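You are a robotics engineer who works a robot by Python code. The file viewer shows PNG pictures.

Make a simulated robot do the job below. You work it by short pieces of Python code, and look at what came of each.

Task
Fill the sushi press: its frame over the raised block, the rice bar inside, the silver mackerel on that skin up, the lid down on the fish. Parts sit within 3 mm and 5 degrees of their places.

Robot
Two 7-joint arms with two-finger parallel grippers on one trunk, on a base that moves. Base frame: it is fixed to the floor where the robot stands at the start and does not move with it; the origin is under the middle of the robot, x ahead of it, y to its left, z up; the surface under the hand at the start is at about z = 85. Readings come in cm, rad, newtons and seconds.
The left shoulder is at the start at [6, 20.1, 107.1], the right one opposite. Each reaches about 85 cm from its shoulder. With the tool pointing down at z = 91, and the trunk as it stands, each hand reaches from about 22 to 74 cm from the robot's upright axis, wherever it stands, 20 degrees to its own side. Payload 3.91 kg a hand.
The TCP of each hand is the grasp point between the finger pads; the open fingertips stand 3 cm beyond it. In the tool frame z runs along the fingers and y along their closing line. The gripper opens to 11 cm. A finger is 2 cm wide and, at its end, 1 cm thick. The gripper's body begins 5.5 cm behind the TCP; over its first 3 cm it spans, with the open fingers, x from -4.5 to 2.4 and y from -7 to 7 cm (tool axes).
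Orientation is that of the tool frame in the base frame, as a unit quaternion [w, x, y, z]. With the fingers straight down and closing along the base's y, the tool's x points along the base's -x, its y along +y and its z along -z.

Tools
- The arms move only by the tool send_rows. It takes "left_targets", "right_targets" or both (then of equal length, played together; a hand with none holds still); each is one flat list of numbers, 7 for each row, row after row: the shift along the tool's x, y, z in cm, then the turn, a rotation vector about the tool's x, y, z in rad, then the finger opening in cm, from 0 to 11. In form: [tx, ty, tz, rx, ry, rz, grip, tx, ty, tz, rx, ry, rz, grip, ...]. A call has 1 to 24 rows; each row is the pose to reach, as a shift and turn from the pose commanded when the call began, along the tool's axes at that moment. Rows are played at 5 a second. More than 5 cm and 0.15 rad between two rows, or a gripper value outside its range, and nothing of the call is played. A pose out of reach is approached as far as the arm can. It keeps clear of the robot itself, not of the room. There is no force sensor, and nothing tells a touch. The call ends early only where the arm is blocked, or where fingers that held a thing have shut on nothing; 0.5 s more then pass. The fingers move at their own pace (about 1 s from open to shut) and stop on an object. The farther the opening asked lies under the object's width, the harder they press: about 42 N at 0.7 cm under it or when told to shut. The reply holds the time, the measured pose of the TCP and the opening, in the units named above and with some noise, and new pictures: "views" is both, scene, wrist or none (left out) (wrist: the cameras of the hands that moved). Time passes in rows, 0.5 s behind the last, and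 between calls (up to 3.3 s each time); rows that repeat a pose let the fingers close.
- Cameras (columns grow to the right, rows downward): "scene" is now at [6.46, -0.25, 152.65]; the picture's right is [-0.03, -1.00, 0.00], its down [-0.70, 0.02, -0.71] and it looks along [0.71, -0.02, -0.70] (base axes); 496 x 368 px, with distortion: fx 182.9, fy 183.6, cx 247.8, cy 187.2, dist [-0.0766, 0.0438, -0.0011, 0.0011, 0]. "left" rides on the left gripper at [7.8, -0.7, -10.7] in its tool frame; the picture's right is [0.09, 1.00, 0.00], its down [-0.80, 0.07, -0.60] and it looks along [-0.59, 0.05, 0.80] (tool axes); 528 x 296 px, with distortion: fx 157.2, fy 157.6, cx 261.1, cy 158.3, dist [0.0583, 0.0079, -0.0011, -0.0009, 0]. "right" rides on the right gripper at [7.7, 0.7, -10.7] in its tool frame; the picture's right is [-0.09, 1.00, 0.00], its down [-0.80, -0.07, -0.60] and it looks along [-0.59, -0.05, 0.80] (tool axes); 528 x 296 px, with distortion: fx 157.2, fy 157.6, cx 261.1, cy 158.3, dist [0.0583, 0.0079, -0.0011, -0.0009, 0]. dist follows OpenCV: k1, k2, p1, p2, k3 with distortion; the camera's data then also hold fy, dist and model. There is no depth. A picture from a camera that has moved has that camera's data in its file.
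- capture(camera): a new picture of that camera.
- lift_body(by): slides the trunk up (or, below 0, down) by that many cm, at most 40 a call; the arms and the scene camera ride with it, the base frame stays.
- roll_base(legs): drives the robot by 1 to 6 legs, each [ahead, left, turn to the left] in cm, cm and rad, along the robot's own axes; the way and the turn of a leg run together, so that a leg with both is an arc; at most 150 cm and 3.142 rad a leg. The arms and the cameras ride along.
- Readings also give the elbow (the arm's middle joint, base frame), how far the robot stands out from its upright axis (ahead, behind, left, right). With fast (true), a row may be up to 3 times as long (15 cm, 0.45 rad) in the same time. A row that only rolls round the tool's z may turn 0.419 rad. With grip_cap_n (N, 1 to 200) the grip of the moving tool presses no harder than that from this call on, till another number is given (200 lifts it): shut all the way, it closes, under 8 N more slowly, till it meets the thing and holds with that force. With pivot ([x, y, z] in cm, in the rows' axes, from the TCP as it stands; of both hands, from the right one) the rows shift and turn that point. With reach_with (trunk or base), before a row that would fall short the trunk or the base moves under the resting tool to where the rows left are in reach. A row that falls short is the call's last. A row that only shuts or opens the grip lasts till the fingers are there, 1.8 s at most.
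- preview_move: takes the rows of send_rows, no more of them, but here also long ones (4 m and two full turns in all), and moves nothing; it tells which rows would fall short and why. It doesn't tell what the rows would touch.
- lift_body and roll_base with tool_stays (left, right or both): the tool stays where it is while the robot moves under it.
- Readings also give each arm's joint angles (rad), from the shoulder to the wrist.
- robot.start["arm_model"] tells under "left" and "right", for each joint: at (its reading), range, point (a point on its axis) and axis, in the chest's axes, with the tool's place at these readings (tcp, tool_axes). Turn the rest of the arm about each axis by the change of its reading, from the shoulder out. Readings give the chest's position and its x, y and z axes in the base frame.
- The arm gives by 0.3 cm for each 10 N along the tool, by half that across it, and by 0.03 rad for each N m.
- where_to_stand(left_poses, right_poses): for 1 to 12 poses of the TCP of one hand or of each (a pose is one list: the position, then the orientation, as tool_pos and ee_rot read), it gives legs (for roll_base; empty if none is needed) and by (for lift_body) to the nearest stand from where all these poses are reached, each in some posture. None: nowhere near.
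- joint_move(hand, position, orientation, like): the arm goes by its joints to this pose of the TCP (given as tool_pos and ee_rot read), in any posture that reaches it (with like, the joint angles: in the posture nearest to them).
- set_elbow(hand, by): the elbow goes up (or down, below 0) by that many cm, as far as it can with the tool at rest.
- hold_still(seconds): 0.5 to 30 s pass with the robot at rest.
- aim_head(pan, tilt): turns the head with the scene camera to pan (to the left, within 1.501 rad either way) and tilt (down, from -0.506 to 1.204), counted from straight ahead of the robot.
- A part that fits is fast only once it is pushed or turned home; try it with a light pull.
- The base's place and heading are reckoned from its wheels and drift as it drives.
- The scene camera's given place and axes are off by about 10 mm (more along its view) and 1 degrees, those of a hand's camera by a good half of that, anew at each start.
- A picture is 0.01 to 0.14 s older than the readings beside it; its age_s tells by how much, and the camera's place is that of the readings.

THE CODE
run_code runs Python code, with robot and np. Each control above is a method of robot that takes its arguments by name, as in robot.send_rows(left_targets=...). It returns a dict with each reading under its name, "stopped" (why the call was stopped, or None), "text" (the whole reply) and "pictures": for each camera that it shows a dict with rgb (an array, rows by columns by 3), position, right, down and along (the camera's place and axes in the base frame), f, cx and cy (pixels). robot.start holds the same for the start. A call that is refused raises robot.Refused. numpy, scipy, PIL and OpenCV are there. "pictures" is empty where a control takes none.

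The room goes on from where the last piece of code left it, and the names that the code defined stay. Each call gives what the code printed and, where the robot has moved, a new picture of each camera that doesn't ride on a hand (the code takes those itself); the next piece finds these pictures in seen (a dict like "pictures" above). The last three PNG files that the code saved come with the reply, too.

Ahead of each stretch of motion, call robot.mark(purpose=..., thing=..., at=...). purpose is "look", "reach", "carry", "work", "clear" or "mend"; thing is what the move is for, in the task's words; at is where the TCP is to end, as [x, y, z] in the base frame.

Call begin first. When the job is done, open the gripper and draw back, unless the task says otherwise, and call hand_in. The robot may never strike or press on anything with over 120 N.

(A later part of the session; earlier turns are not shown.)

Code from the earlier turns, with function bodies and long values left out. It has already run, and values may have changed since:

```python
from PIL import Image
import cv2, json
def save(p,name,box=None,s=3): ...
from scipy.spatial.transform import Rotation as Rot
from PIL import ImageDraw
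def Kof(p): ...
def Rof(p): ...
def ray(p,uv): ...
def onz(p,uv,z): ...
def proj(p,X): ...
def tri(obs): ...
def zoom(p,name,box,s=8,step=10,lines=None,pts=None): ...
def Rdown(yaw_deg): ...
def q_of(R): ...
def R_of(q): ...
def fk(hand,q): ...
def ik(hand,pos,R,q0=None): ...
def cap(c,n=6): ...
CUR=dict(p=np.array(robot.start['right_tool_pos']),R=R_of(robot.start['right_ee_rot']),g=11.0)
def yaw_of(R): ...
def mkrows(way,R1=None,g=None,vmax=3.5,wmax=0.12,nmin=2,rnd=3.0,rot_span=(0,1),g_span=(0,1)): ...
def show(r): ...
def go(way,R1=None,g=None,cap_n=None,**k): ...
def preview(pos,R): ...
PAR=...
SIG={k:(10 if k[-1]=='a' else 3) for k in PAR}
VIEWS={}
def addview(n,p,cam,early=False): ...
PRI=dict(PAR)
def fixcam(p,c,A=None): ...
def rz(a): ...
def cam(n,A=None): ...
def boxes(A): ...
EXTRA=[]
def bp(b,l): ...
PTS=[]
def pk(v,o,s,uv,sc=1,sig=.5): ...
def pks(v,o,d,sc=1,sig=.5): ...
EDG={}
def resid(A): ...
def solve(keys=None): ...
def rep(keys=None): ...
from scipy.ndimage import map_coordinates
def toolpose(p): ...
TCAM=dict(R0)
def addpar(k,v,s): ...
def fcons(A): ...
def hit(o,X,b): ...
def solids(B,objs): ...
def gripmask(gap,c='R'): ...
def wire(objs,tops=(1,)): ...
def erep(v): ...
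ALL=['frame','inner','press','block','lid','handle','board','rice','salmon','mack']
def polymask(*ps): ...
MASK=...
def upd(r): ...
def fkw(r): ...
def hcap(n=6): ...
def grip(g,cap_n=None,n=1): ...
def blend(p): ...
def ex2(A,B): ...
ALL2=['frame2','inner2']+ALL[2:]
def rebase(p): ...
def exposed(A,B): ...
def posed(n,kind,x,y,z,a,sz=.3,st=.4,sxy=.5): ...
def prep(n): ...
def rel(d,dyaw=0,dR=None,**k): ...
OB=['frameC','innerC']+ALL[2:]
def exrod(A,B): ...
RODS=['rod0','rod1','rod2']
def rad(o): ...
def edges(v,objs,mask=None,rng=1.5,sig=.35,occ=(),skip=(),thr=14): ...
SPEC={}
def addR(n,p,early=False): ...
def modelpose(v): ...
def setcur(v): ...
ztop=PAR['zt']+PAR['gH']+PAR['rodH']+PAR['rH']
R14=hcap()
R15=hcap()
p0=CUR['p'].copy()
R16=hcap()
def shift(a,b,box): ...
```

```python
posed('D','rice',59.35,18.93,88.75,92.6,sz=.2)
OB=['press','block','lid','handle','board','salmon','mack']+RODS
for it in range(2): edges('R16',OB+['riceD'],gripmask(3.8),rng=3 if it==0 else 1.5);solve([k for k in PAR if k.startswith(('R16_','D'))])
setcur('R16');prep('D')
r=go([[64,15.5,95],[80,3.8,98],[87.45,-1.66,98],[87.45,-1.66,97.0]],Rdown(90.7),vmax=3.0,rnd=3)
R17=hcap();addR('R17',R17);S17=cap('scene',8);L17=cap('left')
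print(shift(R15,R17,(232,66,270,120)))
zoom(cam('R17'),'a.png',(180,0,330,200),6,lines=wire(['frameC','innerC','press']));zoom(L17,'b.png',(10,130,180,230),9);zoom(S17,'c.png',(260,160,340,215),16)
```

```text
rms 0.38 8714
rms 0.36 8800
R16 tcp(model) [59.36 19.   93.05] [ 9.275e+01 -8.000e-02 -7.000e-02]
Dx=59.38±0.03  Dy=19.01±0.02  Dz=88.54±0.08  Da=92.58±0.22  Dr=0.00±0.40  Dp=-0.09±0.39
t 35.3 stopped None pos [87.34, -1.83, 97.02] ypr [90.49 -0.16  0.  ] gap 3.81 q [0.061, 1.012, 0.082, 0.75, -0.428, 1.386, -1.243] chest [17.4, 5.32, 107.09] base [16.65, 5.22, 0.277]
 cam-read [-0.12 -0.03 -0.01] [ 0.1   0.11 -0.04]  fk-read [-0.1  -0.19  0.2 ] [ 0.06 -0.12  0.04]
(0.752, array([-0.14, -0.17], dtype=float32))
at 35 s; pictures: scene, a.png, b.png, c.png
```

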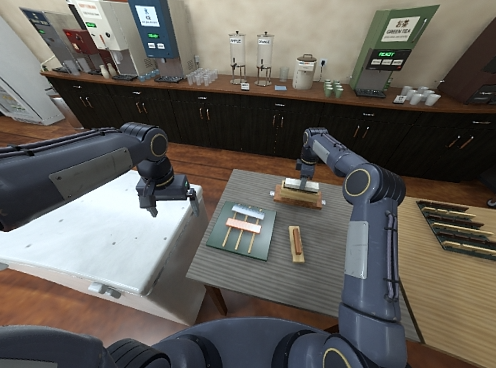

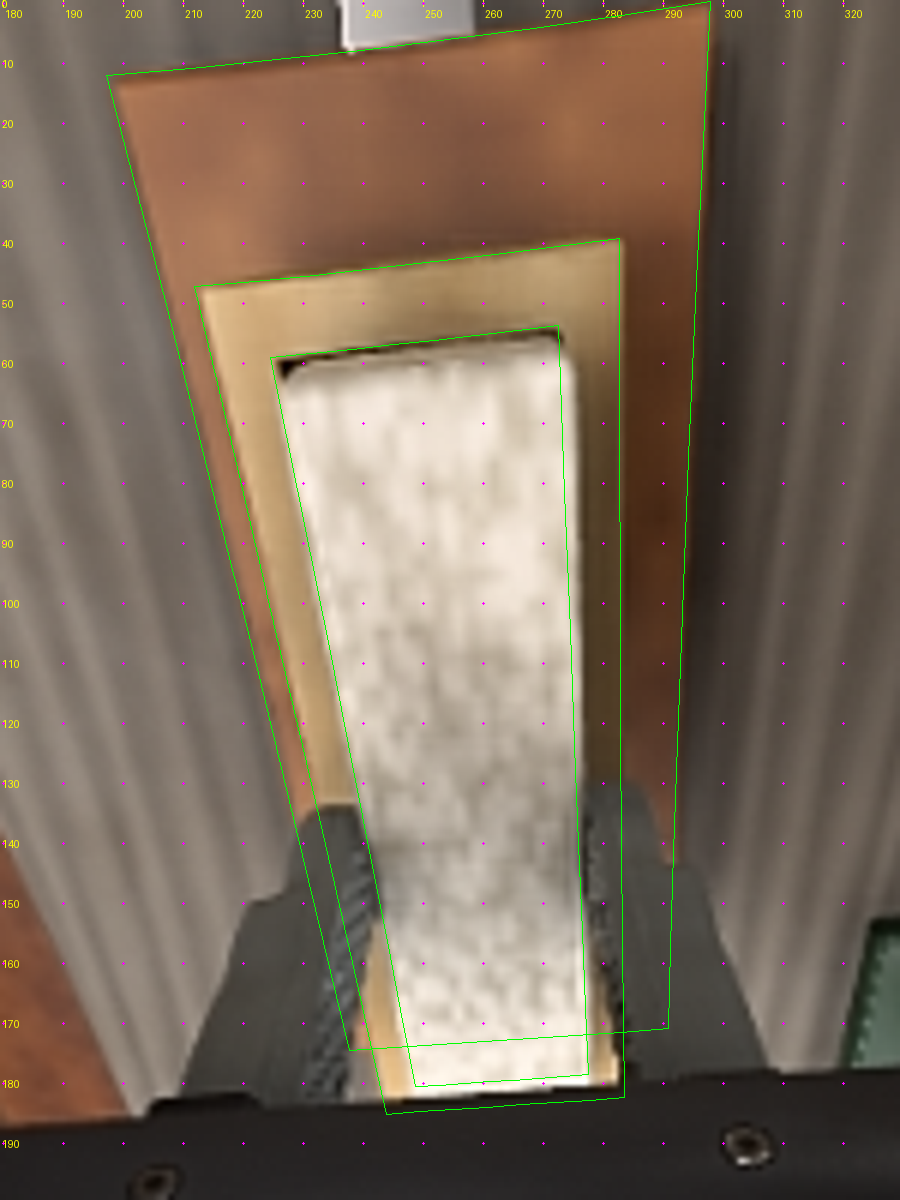

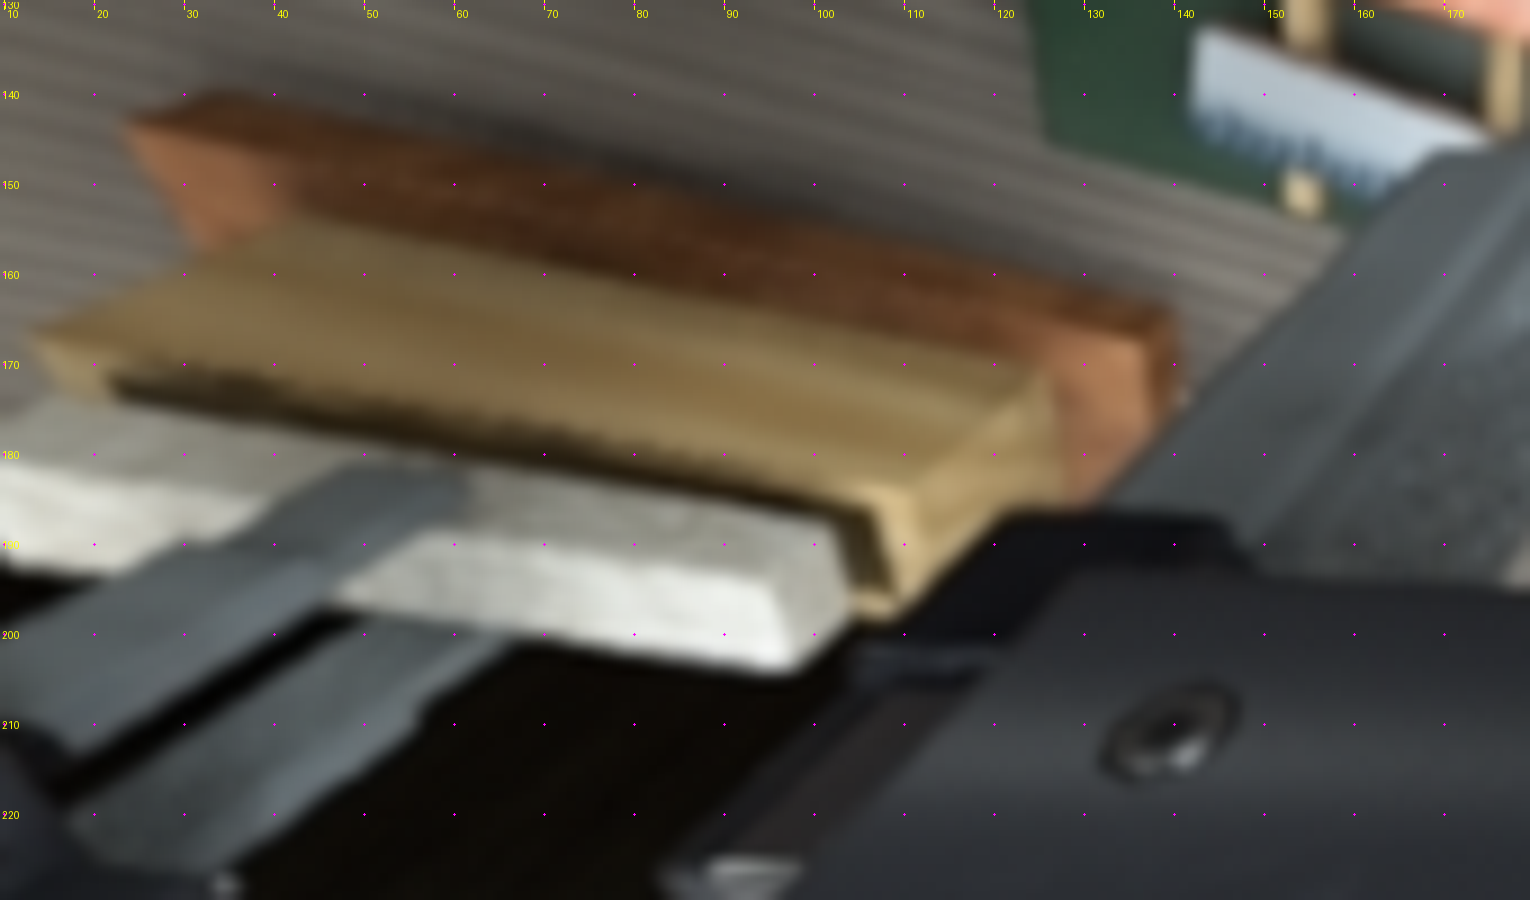

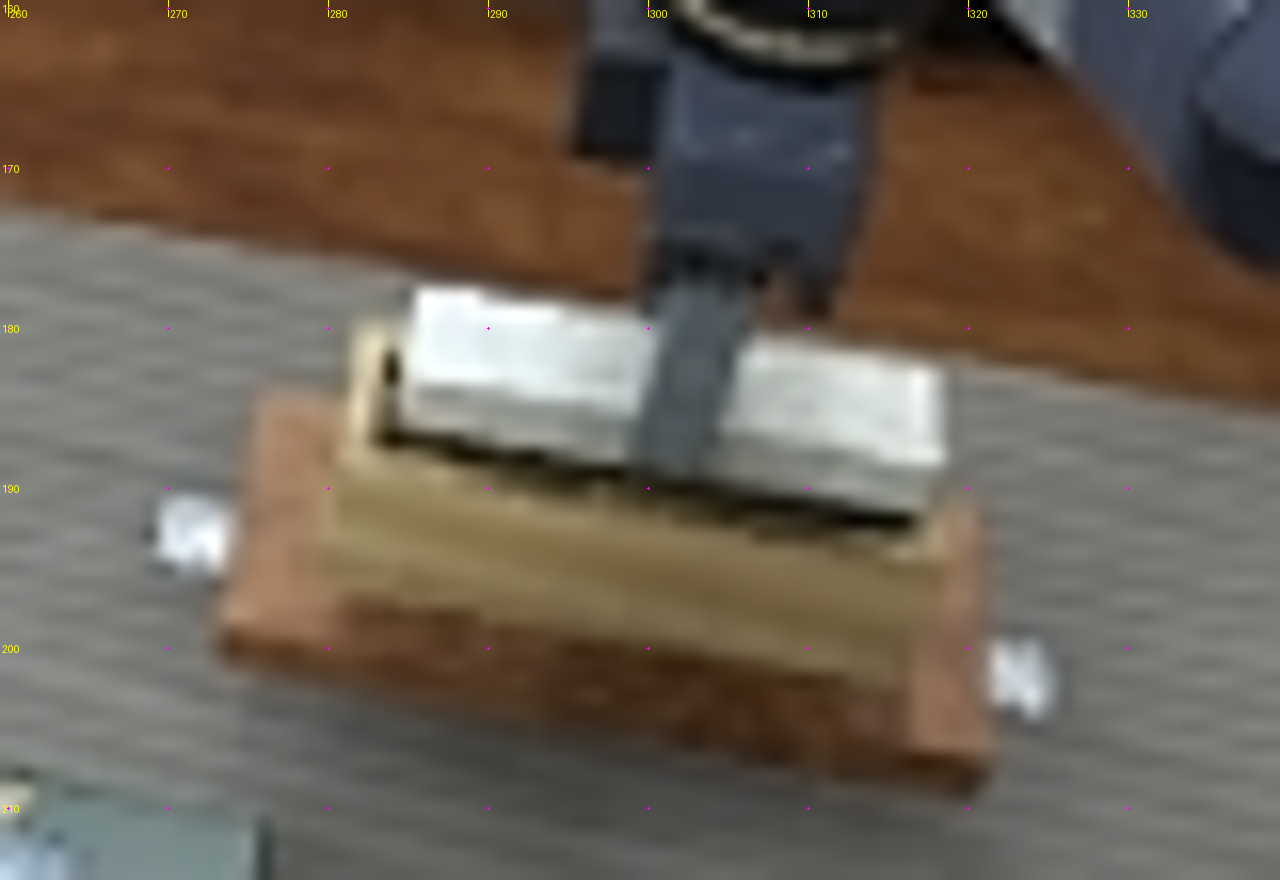

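```python
posed('E','rice',87.3,-1.82,92.65,90.5,sz=.15)
SIG['Cr']=SIG['Cp']=.1
for it in range(3): edges('R17',OB+['frameC','innerC','riceE'],gripmask(3.8),rng=2.5 if it==0 else 1.5);solve([k for k in PAR if k.startswith(('R17_','E'))] if it<2 else None)
erep('R17');setcur('R17');prep('E');prep('C');rep(['zt','px','py','pa','pH','bH','fH','fL','fW','rL','rW','rH','gH','rodH','mH','mW','mL'])
zoom(cam('R17'),'a.png',(190,20,310,190),7,lines=wire(['frameC','innerC','press','riceE']))
```

```text
rms 0.43 9406
rms 0.36 9484
rms 0.36 9457
R17 press v-1 n22 0.12; press v+1 n24 -0.01; press u-1 n26 -0.39; lid v-1 n24 -0.12; lid v+1 n35 0.09; lid u+1 n25 -0.11; lid v-0 n20 0.12; lid u+0 n19 0.01; handle v-1 n22 0.10; handle v+1 n23 0.09; handle u+1 n9 -0.13; handle v-0 n23 -0.01; handle u+0 n8 0.13; board v+1 n22 -0.23; board v-0 n13 -0.34; board u-0 n21 0.25; salmon v+1 n8 0.07; salmon u-0 n10 -0.12; rod0 u-1 n39 0.12; rod0 u+1 n32 0.34; rod0 u-0 n37 -0.11; rod1 u-1 n34 -0.02; rod1 u+1 n9 -0.11; rod1 u-0 n34 -0.13; rod2 u-0 n17 0.22; frameC v-1 n21 -0.17; frameC v+1 n23 0.09; frameC u-1 n8 -0.05; riceE v-1 n23 0.03; riceE v+1 n26 -0.06
R17 tcp(model) [87.34 -1.89 97.12] [ 9.056e+01 -1.300e-01  2.000e-02]
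Ex=87.35±0.05  Ey=-1.81±0.50  Ez=92.50±0.10  Ea=90.34±0.24  Er=0.02±0.40  Ep=-0.07±0.39
Cx=87.48±0.04  Cy=-1.66±0.06  Cz=87.06±0.08  Ca=90.66±0.12  Cr=-0.01±0.10  Cp=0.01±0.10
zt=84.96±0.07  px=87.48±0.04  py=-1.65±0.06  pa=90.48±0.10  pH=1.85±0.03  bH=1.22±0.02  fH=5.15±0.03  fL=16.74±0.03  fW=5.95±0.02  rL=14.55±0.04  rW=3.85±0.02  rH=2.22±0.02  gH=1.19±0.03  rodH=0.61±0.02  mH=0.87±0.02  mW=3.52±0.02  mL=14.14±0.04
at 35 s; pictures: a.png
```

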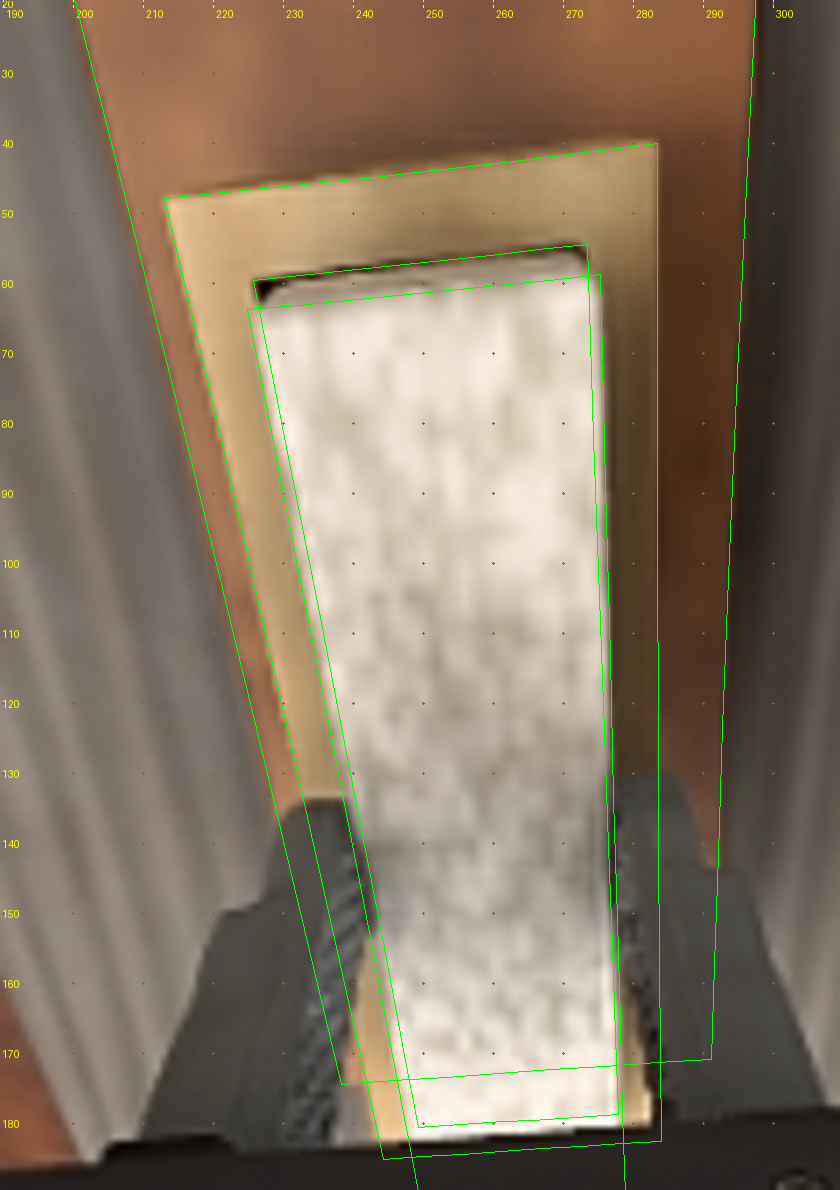

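```python
r=go([[87.48,-1.67,96.9],[87.48,-1.67,95.4]],Rdown(90.8),vmax=.45,rnd=.15,rot_span=(0,.25))
R18=hcap();addR('R18',R18);L18=cap('left')
def rad(o): return .25 if o.startswith('rice') else .2 if o.startswith(('salmon','mack','press','handle')) else .25 if o=='board' else 0
posed('F','rice',87.48,-1.67,91.0,90.66,sz=.15)
for it in range(2): edges('R18',OB+['frameC','innerC','riceF'],gripmask(3.8),rng=2.5 if it==0 else 1.5);solve([k for k in PAR if k.startswith(('R18_','F'))])
for it in range(2):
    for v in list(SPEC): edges(v,**SPEC[v])
    solve()
setcur('R18');prep('F');prep('C');rep(['zt','px','py','pa','pL','pW','pH','bH','fH','fL','fW','rL','rW','rH','gH','rodH','mH','mW','mL','hH','hW','hL','lH'])
print(shift(R17,R18,(232,66,270,120)))
zoom(cam('R18'),'a.png',(180,0,330,200),6);zoom(L18,'b.png',(0,130,170,230),9)
```

```text
t 36.7 stopped None pos [87.51, -1.68, 95.41] ypr [90.49 -0.16  0.  ] gap 3.81 q [0.066, 1.037, 0.08, 0.757, -0.431, 1.354, -1.236] chest [17.4, 5.33, 107.09] base [16.65, 5.22, 0.277]
 cam-read [-0.03  0.08  0.09] [ 0.24  0.04 -0.03]  fk-read [-0.12 -0.03  0.1 ] [ 0.02 -0.13 -0.01]
rms 0.43 10013
rms 0.37 10112
rms 0.37 9672
rms 0.36 9642
R18 tcp(model) [87.48 -1.66 95.49] [ 9.048e+01 -1.500e-01 -5.000e-02]
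Fx=87.42±0.06  Fy=-1.68±0.06  Fz=91.00±0.15  Fa=90.96±0.37  Fr=-0.01±0.40  Fp=-0.01±0.40
Cx=87.49±0.04  Cy=-1.70±0.05  Cz=87.04±0.08  Ca=90.65±0.12  Cr=-0.01±0.10  Cp=0.01±0.10
zt=84.96±0.07  px=87.47±0.04  py=-1.66±0.05  pa=90.39±0.09  pL=21.93±0.05  pW=9.94±0.03  pH=1.96±0.04  bH=1.13±0.02  fH=5.16±0.03  fL=16.72±0.03  fW=5.95±0.02  rL=14.56±0.04  rW=3.85±0.02  rH=2.22±0.02  gH=1.20±0.03  rodH=0.60±0.02  mH=0.87±0.02  mW=3.53±0.02  mL=14.14±0.04  hH=2.25±0.01  hW=1.87±0.02  hL=10.03±0.03  lH=1.45±0.01
(0.972, array([0.14, 0.03], dtype=float32))
at 37 s; pictures: scene, a.png, b.png
```

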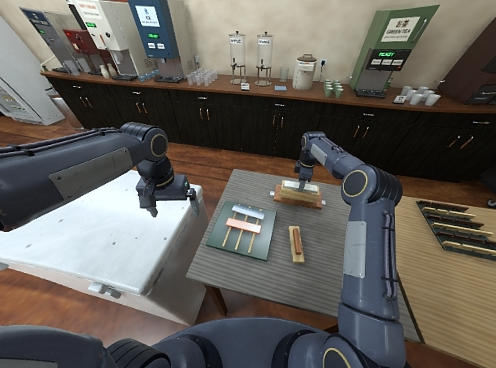

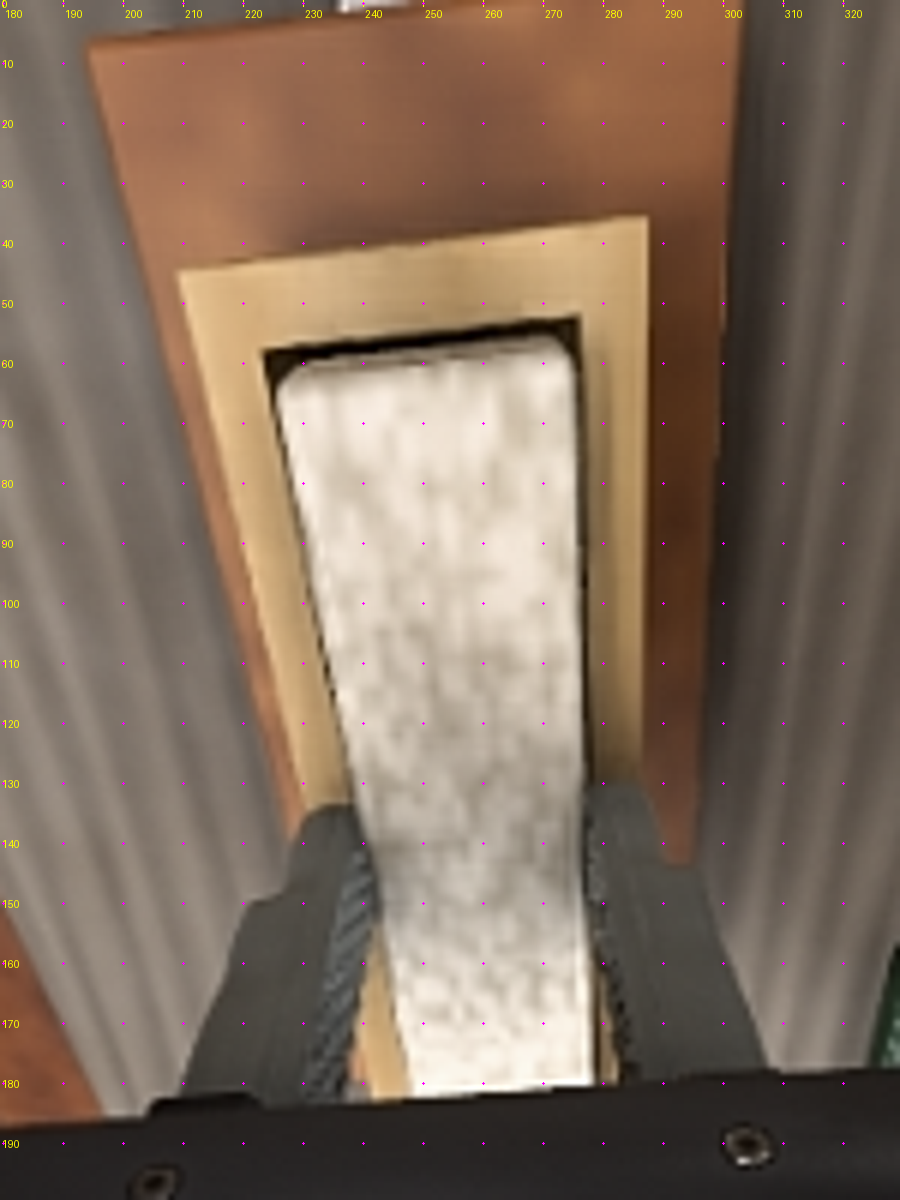

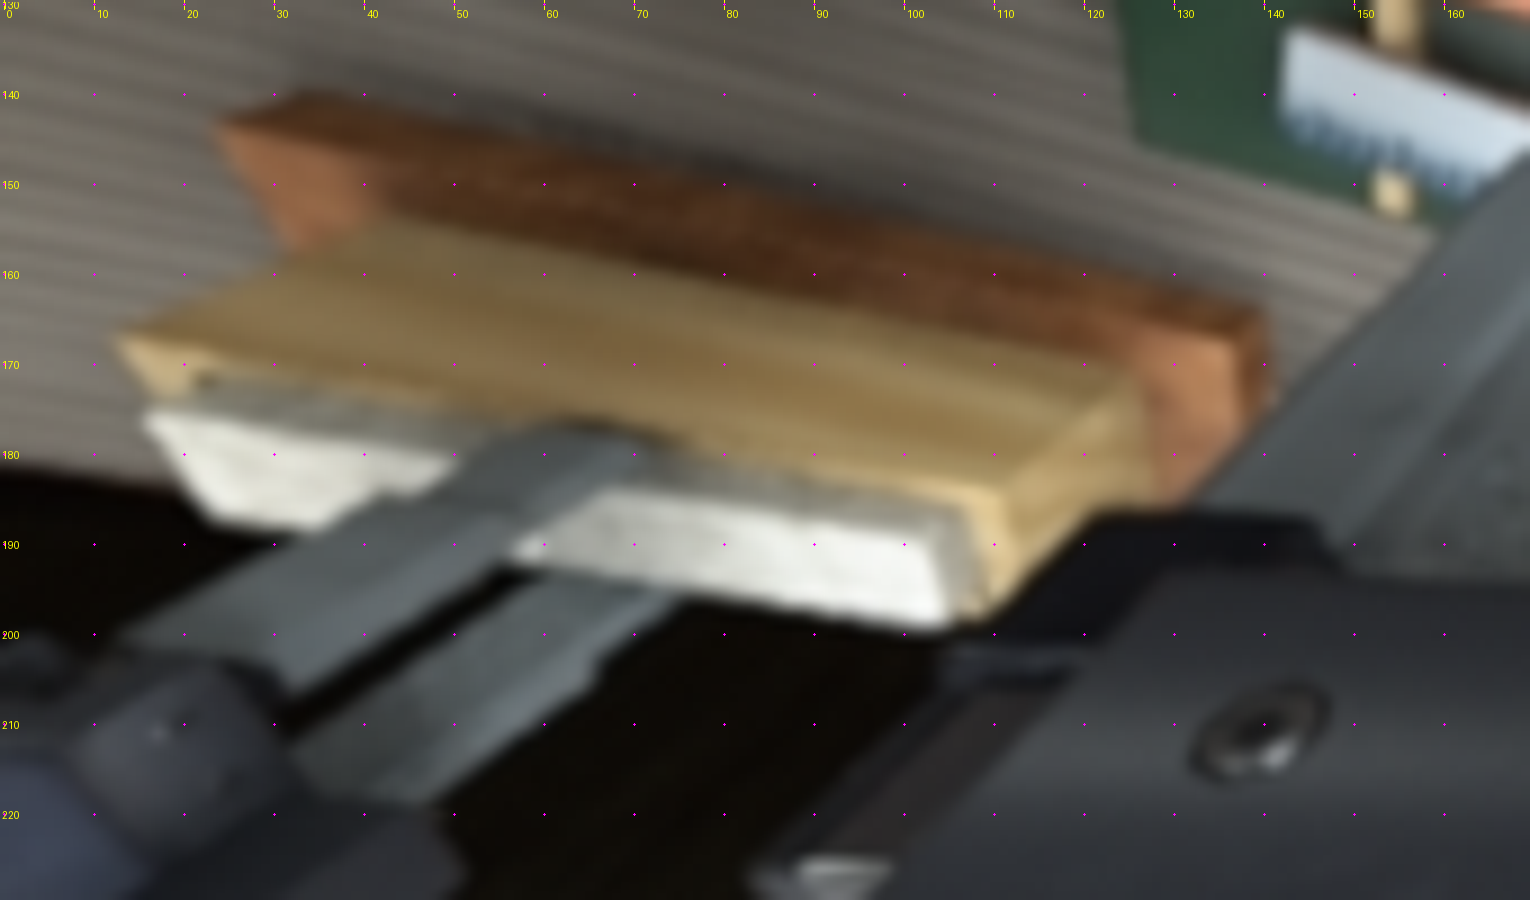

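```python
robot.mark(purpose='clear',thing='rice bar',at=[87.48,-1.67,95.4])
r=grip(5.2)
R19=hcap();addR('R19',R19)
posed('G','rice',87.48,-1.67,88.05,90.66,sz=.3)
for it in range(3): edges('R19',OB+['frameC','innerC','riceG'],gripmask(5.2),rng=2.5 if it==0 else 1.5);solve([k for k in PAR if k.startswith(('R19_','G'))])
erep('R19');setcur('R19');prep('G')
zoom(cam('R19'),'a.png',(180,0,330,200),6);zoom(cam('R19'),'b.png',(180,0,330,200),6,lines=wire(['frameC','innerC','riceG']))
```

```text
t 37.5 stopped None pos [87.53, -1.69, 95.43] ypr [ 9.049e+01 -8.000e-02 -8.000e-02] gap 5.19 q [0.066, 1.038, 0.08, 0.754, -0.429, 1.358, -1.237] chest [17.39, 5.33, 107.1] base [16.65, 5.22, 0.277]
 cam-read [-0.02  0.09  0.09] [0.24 0.01 0.04]  fk-read [-0.17 -0.01  0.12] [ 0.01 -0.07  0.13]
rms 0.43 10274
rms 0.36 10335
rms 0.37 10318
R19 press v-1 n22 0.01; press v+1 n27 0.13; press u-1 n39 -0.15; lid v-1 n20 -0.00; lid v+1 n37 0.00; lid u+1 n27 0.13; lid v-0 n23 0.13; lid u+0 n21 -0.12; handle v+1 n21 0.12; handle v-0 n22 0.12; handle u+0 n12 -0.06; board v+1 n25 -0.36; board v-0 n8 -0.50; board u-0 n22 0.12; salmon v+1 n10 0.01; salmon u-0 n10 -0.00; rod0 u-1 n21 -0.00; rod0 u+1 n34 0.50; rod0 u-0 n39 -0.13; rod1 u-1 n36 -0.25; rod1 u-0 n35 -0.01; rod2 u-0 n22 -0.13; frameC v-1 n27 0.00; frameC v+1 n21 -0.13; frameC u-1 n11 -0.01; innerC v-1 n23 -0.12; innerC v+1 n23 -0.12; innerC u-1 n4 0.12; riceG v-1 n23 0.07; riceG u+1 n11 -0.12
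R19 tcp(model) [87.5  -1.68 95.48] [ 9.047e+01 -1.200e-01 -4.000e-02]
Gx=87.44±0.05  Gy=-2.08±0.24  Gz=87.92±0.26  Ga=90.27±0.27  Gr=-0.00±0.40  Gp=0.02±0.40
at 38 s; pictures: scene, a.png, b.png
```

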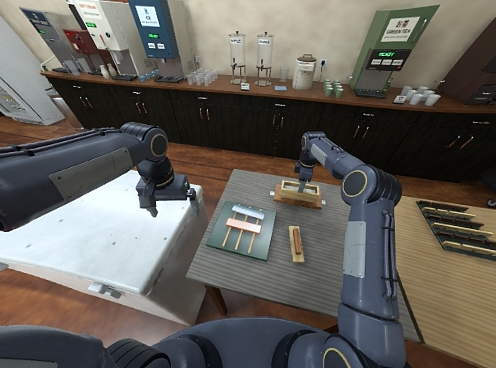

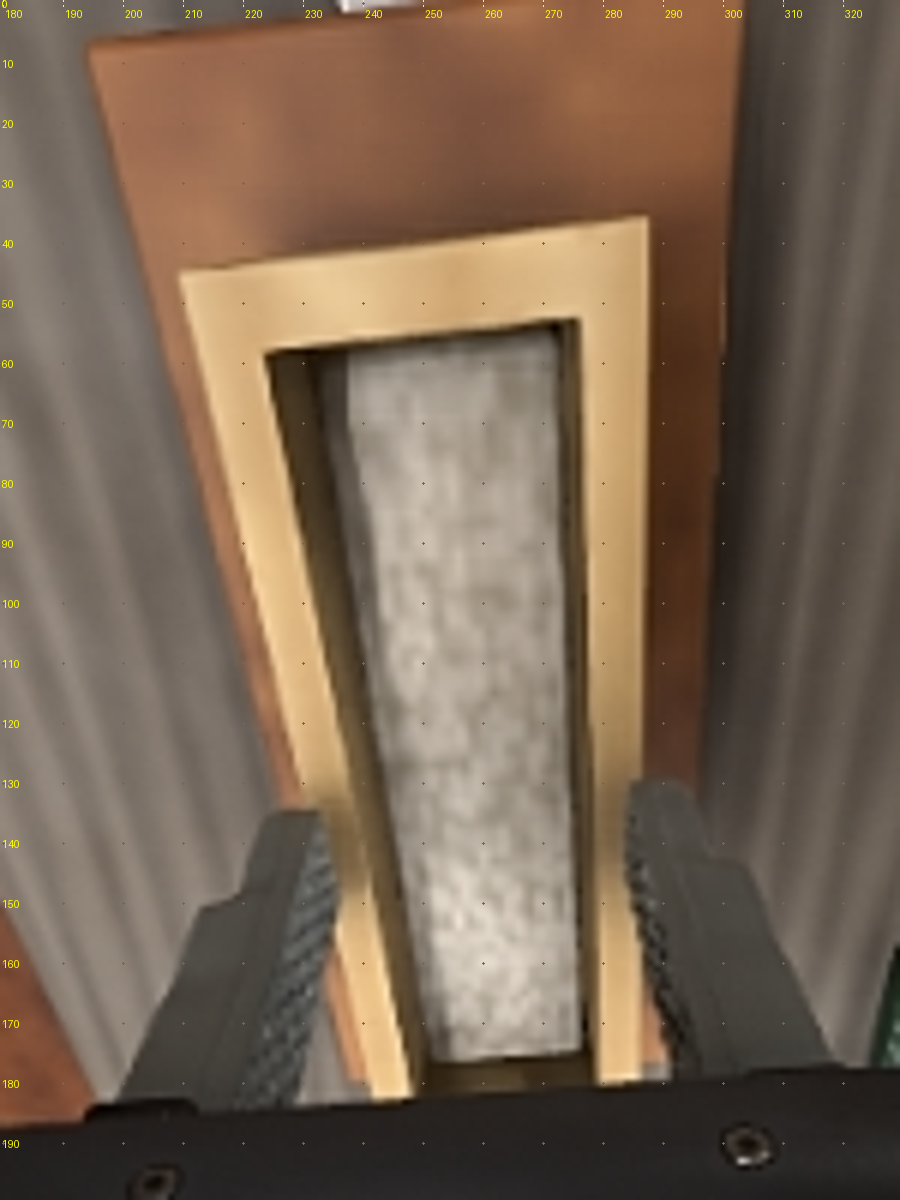

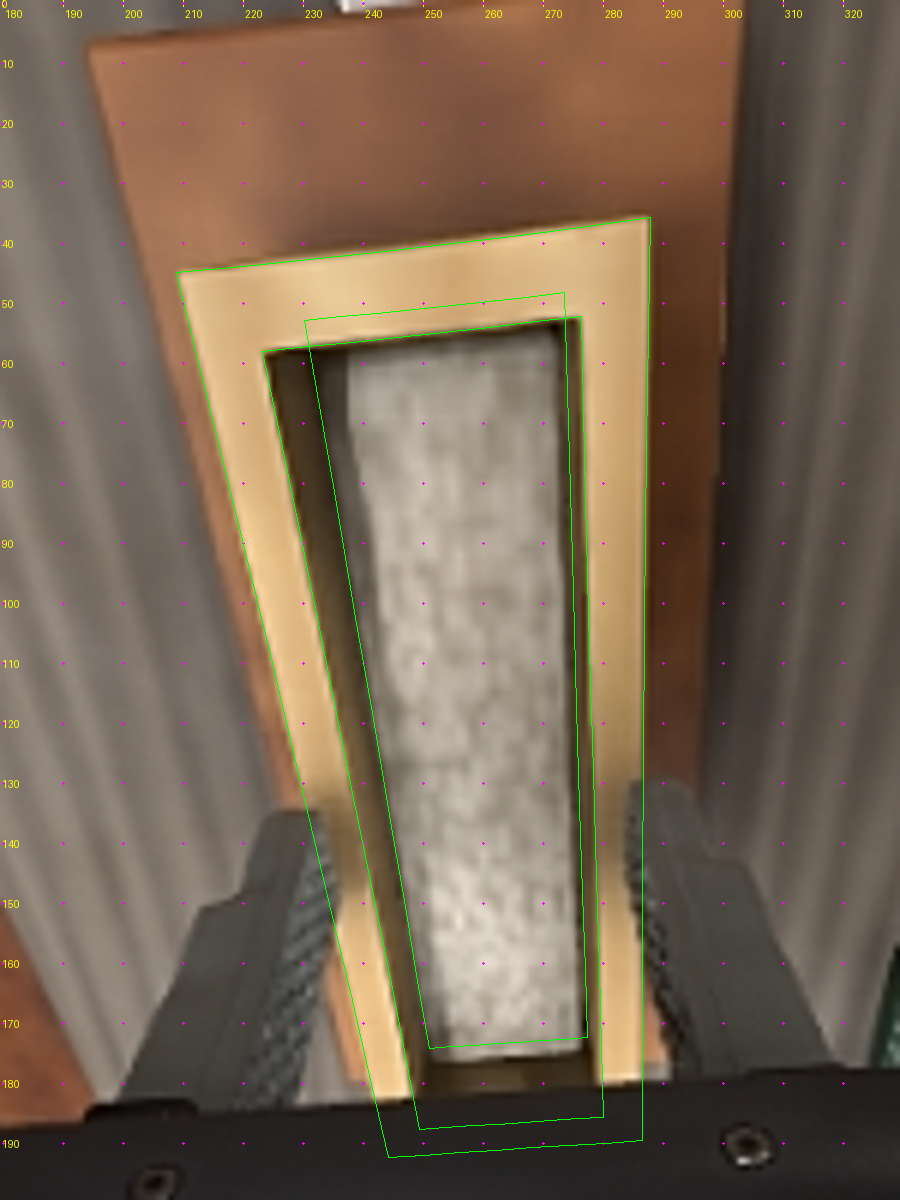

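```python
posed('G','rice',87.48,-1.55,88.1,90.66,sz=.1)
for it in range(2): edges('R19',OB+['frameC','innerC','riceG'],gripmask(5.2),rng=1.5,thr=20);solve([k for k in PAR if k.startswith(('R19_','G'))])
prep('G');setcur('R19');rep(['mx','my','ma'])
robot.mark(purpose='reach',thing='silver mackerel',at=[PAR['mx'],PAR['my'],90.1])
r=go([[87.4,-1.6,97.3],[79,9.5,96.5],[PAR['mx'],PAR['my'],94.5],[PAR['mx'],PAR['my'],92.0]],Rdown(PAR['ma']),vmax=3.5,rnd=2.5,rot_span=(.1,.9))
R20=hcap();addR('R20',R20);L20=cap('left')
for it in range(2): edges('R20',OB+['frameC','innerC'],gripmask(5.2),rng=3.5 if it==0 else 1.5);solve([k for k in PAR if k.startswith(('R20_',))])
edges('R20',**SPEC['R20']);solve();erep('R20');setcur('R20');rep(['zt','gH','rodH','mx','my','ma','mH','mW','mL']);rep([f'R20_{i}' for i in range(6)])
zoom(cam('R20'),'a.png',(160,20,400,200),7,lines=wire(['mack']+RODS));zoom(L20,'b.png',(100,80,240,190),9)
```

```text
rms 0.36 10311
rms 0.36 10332
Gx=87.46±0.02  Gy=-1.52±0.09  Gz=87.96±0.09  Ga=89.46±0.19  Gr=0.03±0.40  Gp=0.25±0.39
R19 tcp(model) [87.5  -1.68 95.49] [ 9.046e+01 -1.300e-01 -4.000e-02]
mx=72.09±0.05  my=18.79±0.06  ma=82.76±0.16
t 40.9 stopped None pos [71.9, 18.7, 91.99] ypr [83.11  0.   -0.  ] gap 5.19 q [-0.332, 1.016, 0.051, 1.203, -0.419, 1.087, -0.585] chest [17.32, 5.45, 107.04] base [16.65, 5.22, 0.277]
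 cam-read [-0.    0.1   0.09] [-0.04  0.02  0.07]  fk-read [-0.07  0.05  0.07] [-0.08 -0.08  0.15]
rms 0.43 10804
rms 0.37 10761
rms 0.36 10786
R20 press v+0 n16 0.09; press u+0 n26 0.28; board v-1 n27 0.49; board v+1 n25 0.06; board u+1 n12 0.10; salmon v+1 n25 -0.03; salmon u+1 n5 -0.20; salmon v-0 n23 0.77; salmon u-0 n39 0.89; mack v-1 n25 -0.32; mack v+1 n27 0.15; mack u-0 n10 -0.45; rod0 v-1 n3 -0.10; rod0 u-1 n22 0.02; rod0 u+1 n22 -0.05; rod1 u-1 n21 0.04; rod1 u+1 n22 0.02; rod1 u-0 n14 -0.82; rod2 u-1 n22 0.01; rod2 u+1 n23 0.22; rod2 u-0 n21 0.26; frameC v+0 n3 -0.08; frameC u+0 n21 -0.10
R20 tcp(model) [72.01 18.78 92.  ] [ 8.301e+01 -8.000e-02  6.000e-02]
zt=85.00±0.07  gH=1.22±0.03  rodH=0.59±0.01  mx=72.10±0.04  my=18.76±0.05  ma=82.74±0.13  mH=0.85±0.02  mW=3.54±0.02  mL=14.16±0.03
R20_0=0.0763±0.0435  R20_1=0.0278±0.0396  R20_2=-0.0447±0.0327  R20_3=0.0004±0.0016  R20_4=-0.0016±0.0015  R20_5=-0.0013±0.0009
at 41 s; pictures: scene, a.png, b.png
```

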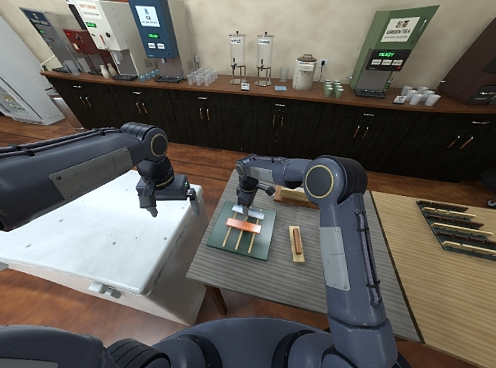

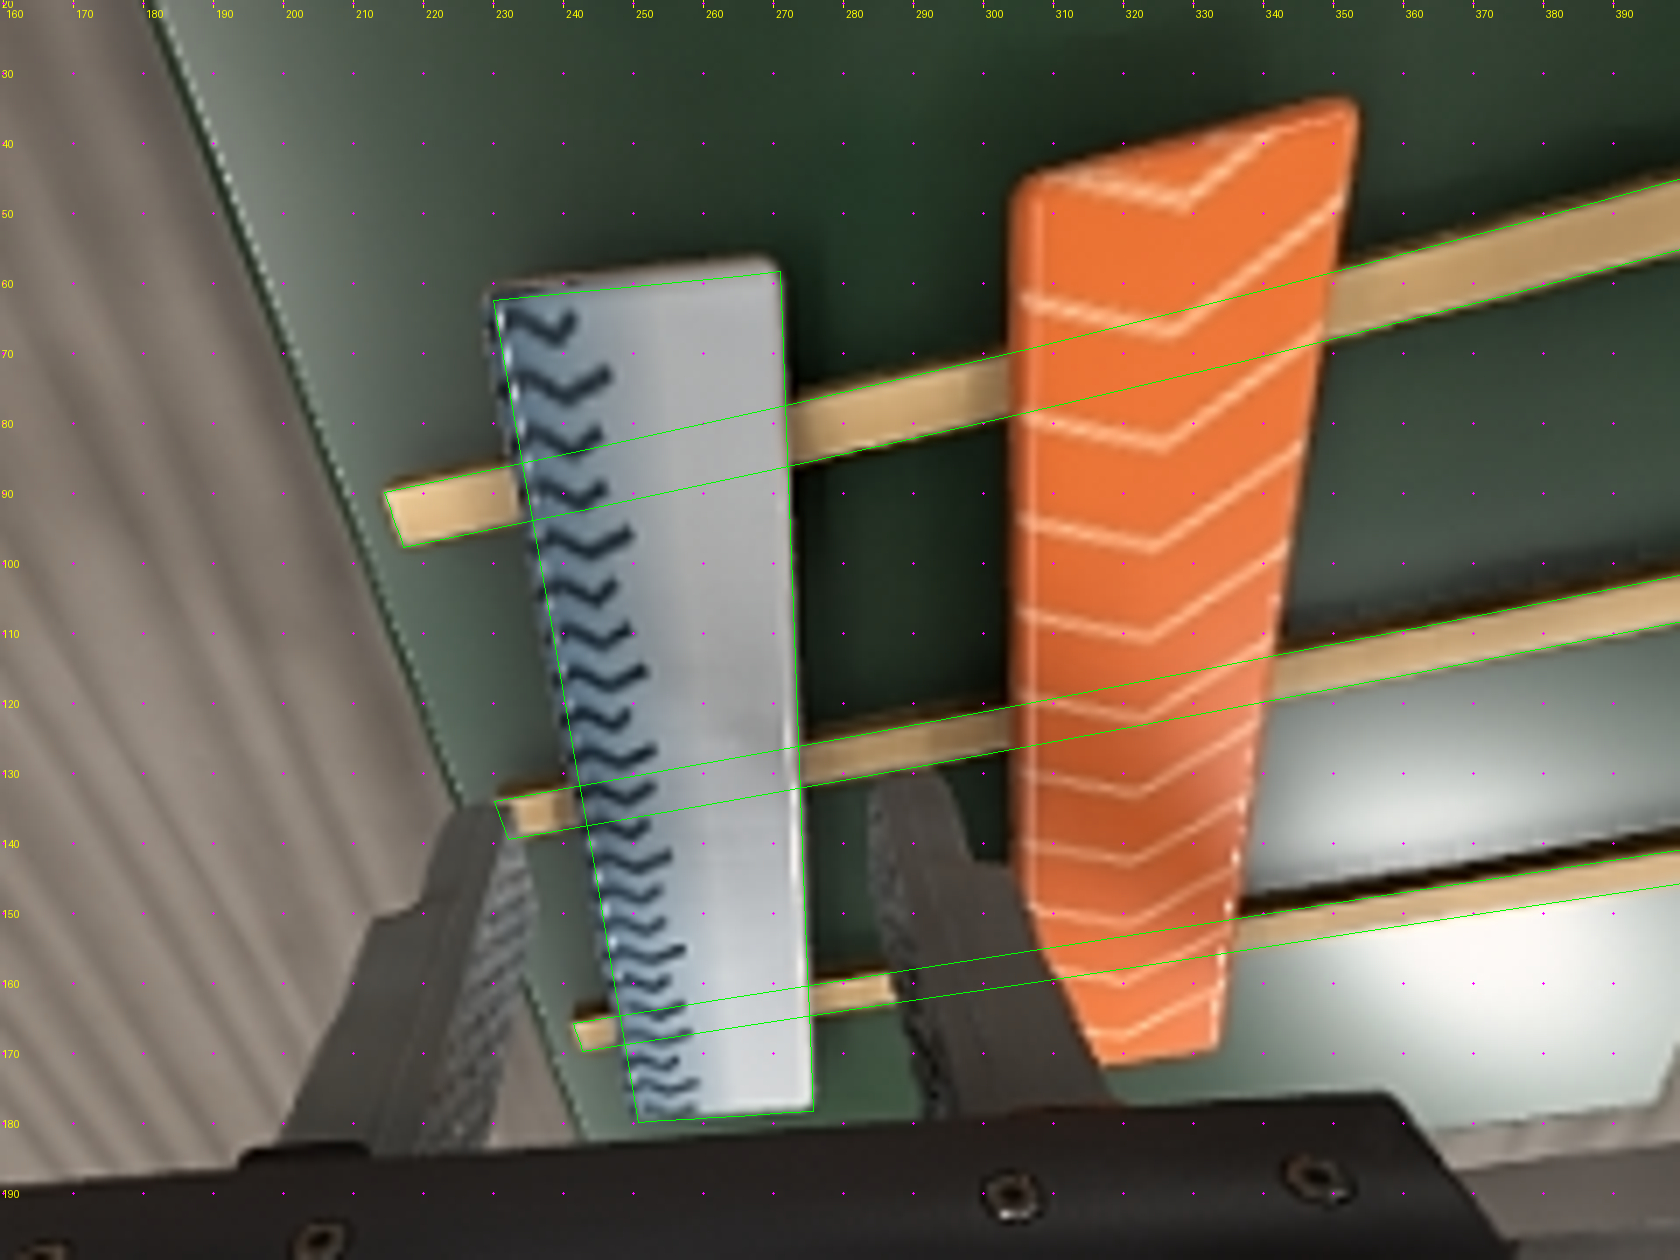

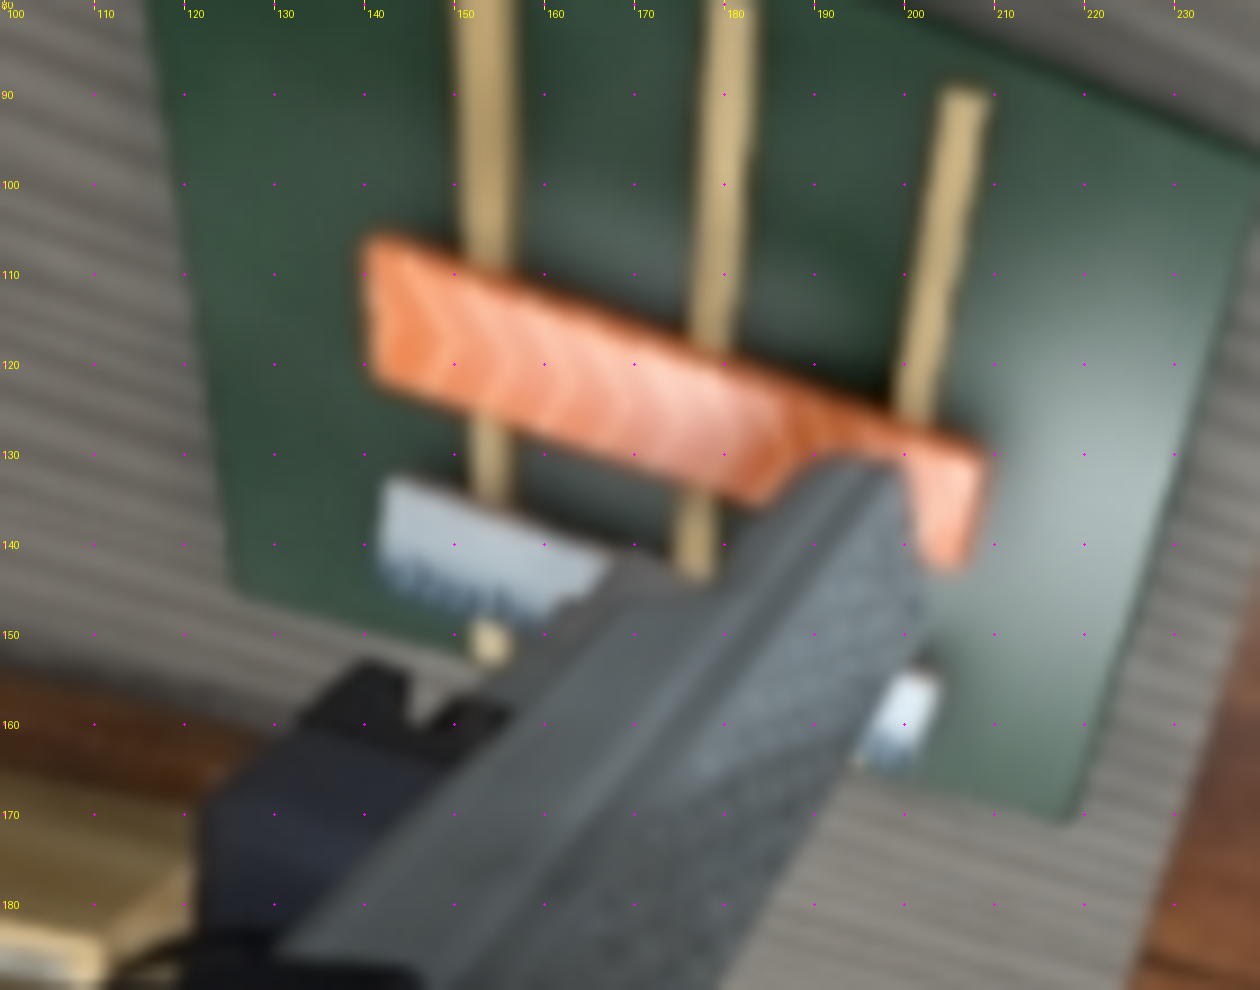

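```python
from scipy.ndimage import gaussian_filter
def ortho(v,c,a,z,L,W,res=.05):
    p=cam(v) if isinstance(v,str) else v
    U,V=np.meshgrid(np.arange(L[0],L[1],res),np.arange(W[0],W[1],res));X=np.stack([U.ravel(),V.ravel(),0*U.ravel()],1)@rz(a).T+[c[0],c[1],z]
    uv=proj(p,X);return np.stack([map_coordinates(np.array(p['rgb'],float)[...,k],[uv[:,1],uv[:,0]],order=1) for k in range(3)],-1).reshape(*U.shape,3)
def ncc(a,b):
    f=lambda x:gaussian_filter(x.mean(2),1.5)-gaussian_filter(x.mean(2),8);a,b=f(a),f(b);return (a*b).sum()/np.sqrt((a*a).sum()*(b*b).sum())
zs=np.arange(87.1,88.0,.025)
for v in('R13','R14','R16'):
    for k,Wd in(('m',(-1.4,-.2)),('s',(-1.2,1.2))):
        cc=[ncc(*[ortho(w,(PAR[k+'x'],PAR[k+'y']),PAR[k+'a'],z,(-6.5,0),Wd) for w in(v,'R20')]) for z in zs];print(v,k,zs[np.argmax(cc)].round(3),max(cc).round(2))
print('rod top',PAR['zt']+PAR['gH']+PAR['rodH'])
im=np.vstack([ortho(v,(PAR['mx'],PAR['my']),PAR['ma'],87.45,(-8,8),(-2.5,2.5),.0125) for v in('R14','R20')])
im=Image.fromarray(np.clip(im,0,255).astype(np.uint8));d=ImageDraw.Draw(im)
for o in(0,400): d.rectangle([80*(8-7.1),o+200-80*1.8,80*(8+7.1),o+200+80*1.8],outline=(0,255,0))
im.save('a.png')
```

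```text
R13 m 87.6 0.97
R13 s 87.55 0.97
R14 m 87.6 0.98
R14 s 87.575 0.93
R16 m 87.6 0.98
R16 s 87.575 0.95
rod top 86.81425376888869
at 41 s; pictures: a.png
```

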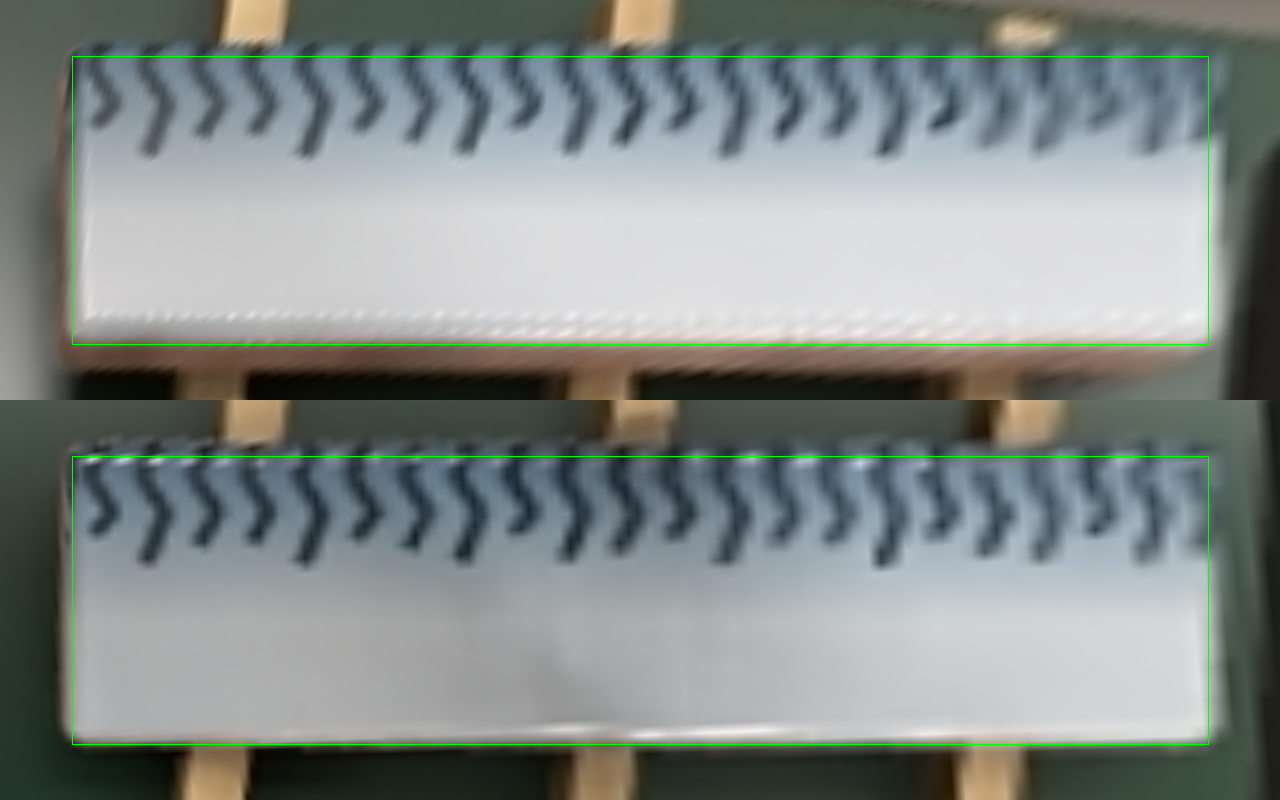

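```python
PTS[:]=[x for x in PTS if x[1] not in('mack','salmon')]
for k,v in dict(mW=3.82,mL=14.5,mH=.8).items(): PAR[k]=PRI[k]=v;SIG[k]=.02
PAR['mx']=72.2
for v in('R13','R14','R15','R16','R20'): edges(v,rng=1.0,**SPEC[v])
solve();rep(['mx','my','ma','mW','mL','mH','zt','gH','rodH']);erep('R20');setcur('R20')
zrod=PAR['zt']+PAR['gH']+PAR['rodH']
r=go([[PAR['mx'],PAR['my'],zrod+.30+3]],Rdown(PAR['ma']),vmax=.8)
R21=hcap();addR('R21',R21)
for it in range(2): edges('R21',OB+['frameC','innerC'],gripmask(5.2),rng=2.5 if it==0 else 1.0);solve([k for k in PAR if k.startswith(('R21_',))])
setcur('R21');print('tip over rod',CUR['p'][2]-3-zrod)
if .15<CUR['p'][2]-3-zrod<.42:
    r=grip(3.58);R22=hcap();addR('R22',R22);zoom(R22,'a.png',(160,20,400,200),7)
```

```text
rms 0.35 10673
mx=72.19±0.04  my=18.82±0.05  ma=82.73±0.14  mW=3.78±0.01  mL=14.46±0.02  mH=0.77±0.01  zt=84.97±0.07  gH=1.22±0.03  rodH=0.60±0.01
R20 press v+0 n13 0.02; press u+0 n25 0.20; board v-1 n25 0.62; board v+1 n23 0.65; board u+1 n12 -0.01; salmon v+1 n18 -0.19; salmon u+1 n5 0.10; salmon v-0 n27 -0.33; mack v-1 n23 -0.01; mack v+1 n21 0.15; mack u-0 n37 0.03; rod0 v-1 n3 -0.08; rod0 u-1 n21 0.07; rod0 u+1 n22 0.03; rod1 u-1 n26 -0.01; rod1 u+1 n21 -0.01; rod1 u-0 n23 -0.52; rod2 u-1 n22 -0.08; rod2 u+1 n22 0.09; rod2 u-0 n28 0.15; frameC v+0 n3 -0.15; frameC u+0 n21 -0.15
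R20 tcp(model) [71.98 18.82 92.04] [83.04 -0.1   0.15]
t 42.0 stopped None pos [72.25, 18.88, 89.93] ypr [8.246e+01 8.000e-02 9.000e-02] gap 5.19 q [-0.321, 1.054, 0.044, 1.199, -0.424, 1.054, -0.578] chest [17.33, 5.46, 107.04] base [16.65, 5.22, 0.277]
 cam-read [-0.09 -0.11  0.01] [ 0.22  0.01 -0.02]  fk-read [-0.2  -0.14  0.03] [ 0.1   0.02 -0.1 ]
rms 0.39 11122
rms 0.35 11153
R21 tcp(model) [72.24 18.82 90.04] [ 8.253e+01 -1.000e-02  4.000e-02]
tip over rod 0.2460229560948619
t 42.8 stopped None pos [72.22, 18.67, 89.93] ypr [ 8.246e+01  9.000e-02 -8.000e-02] gap 3.72 q [-0.321, 1.051, 0.044, 1.203, -0.424, 1.052, -0.578] chest [17.33, 5.45, 107.04] base [16.65, 5.22, 0.277]
 cam-read [-0.08 -0.01  0.1 ] [ 0.16 -0.06  0.05]  fk-read [-0.21  0.02  0.09] [ 0.13 -0.03  0.12]
at 43 s; pictures: scene, a.png
```

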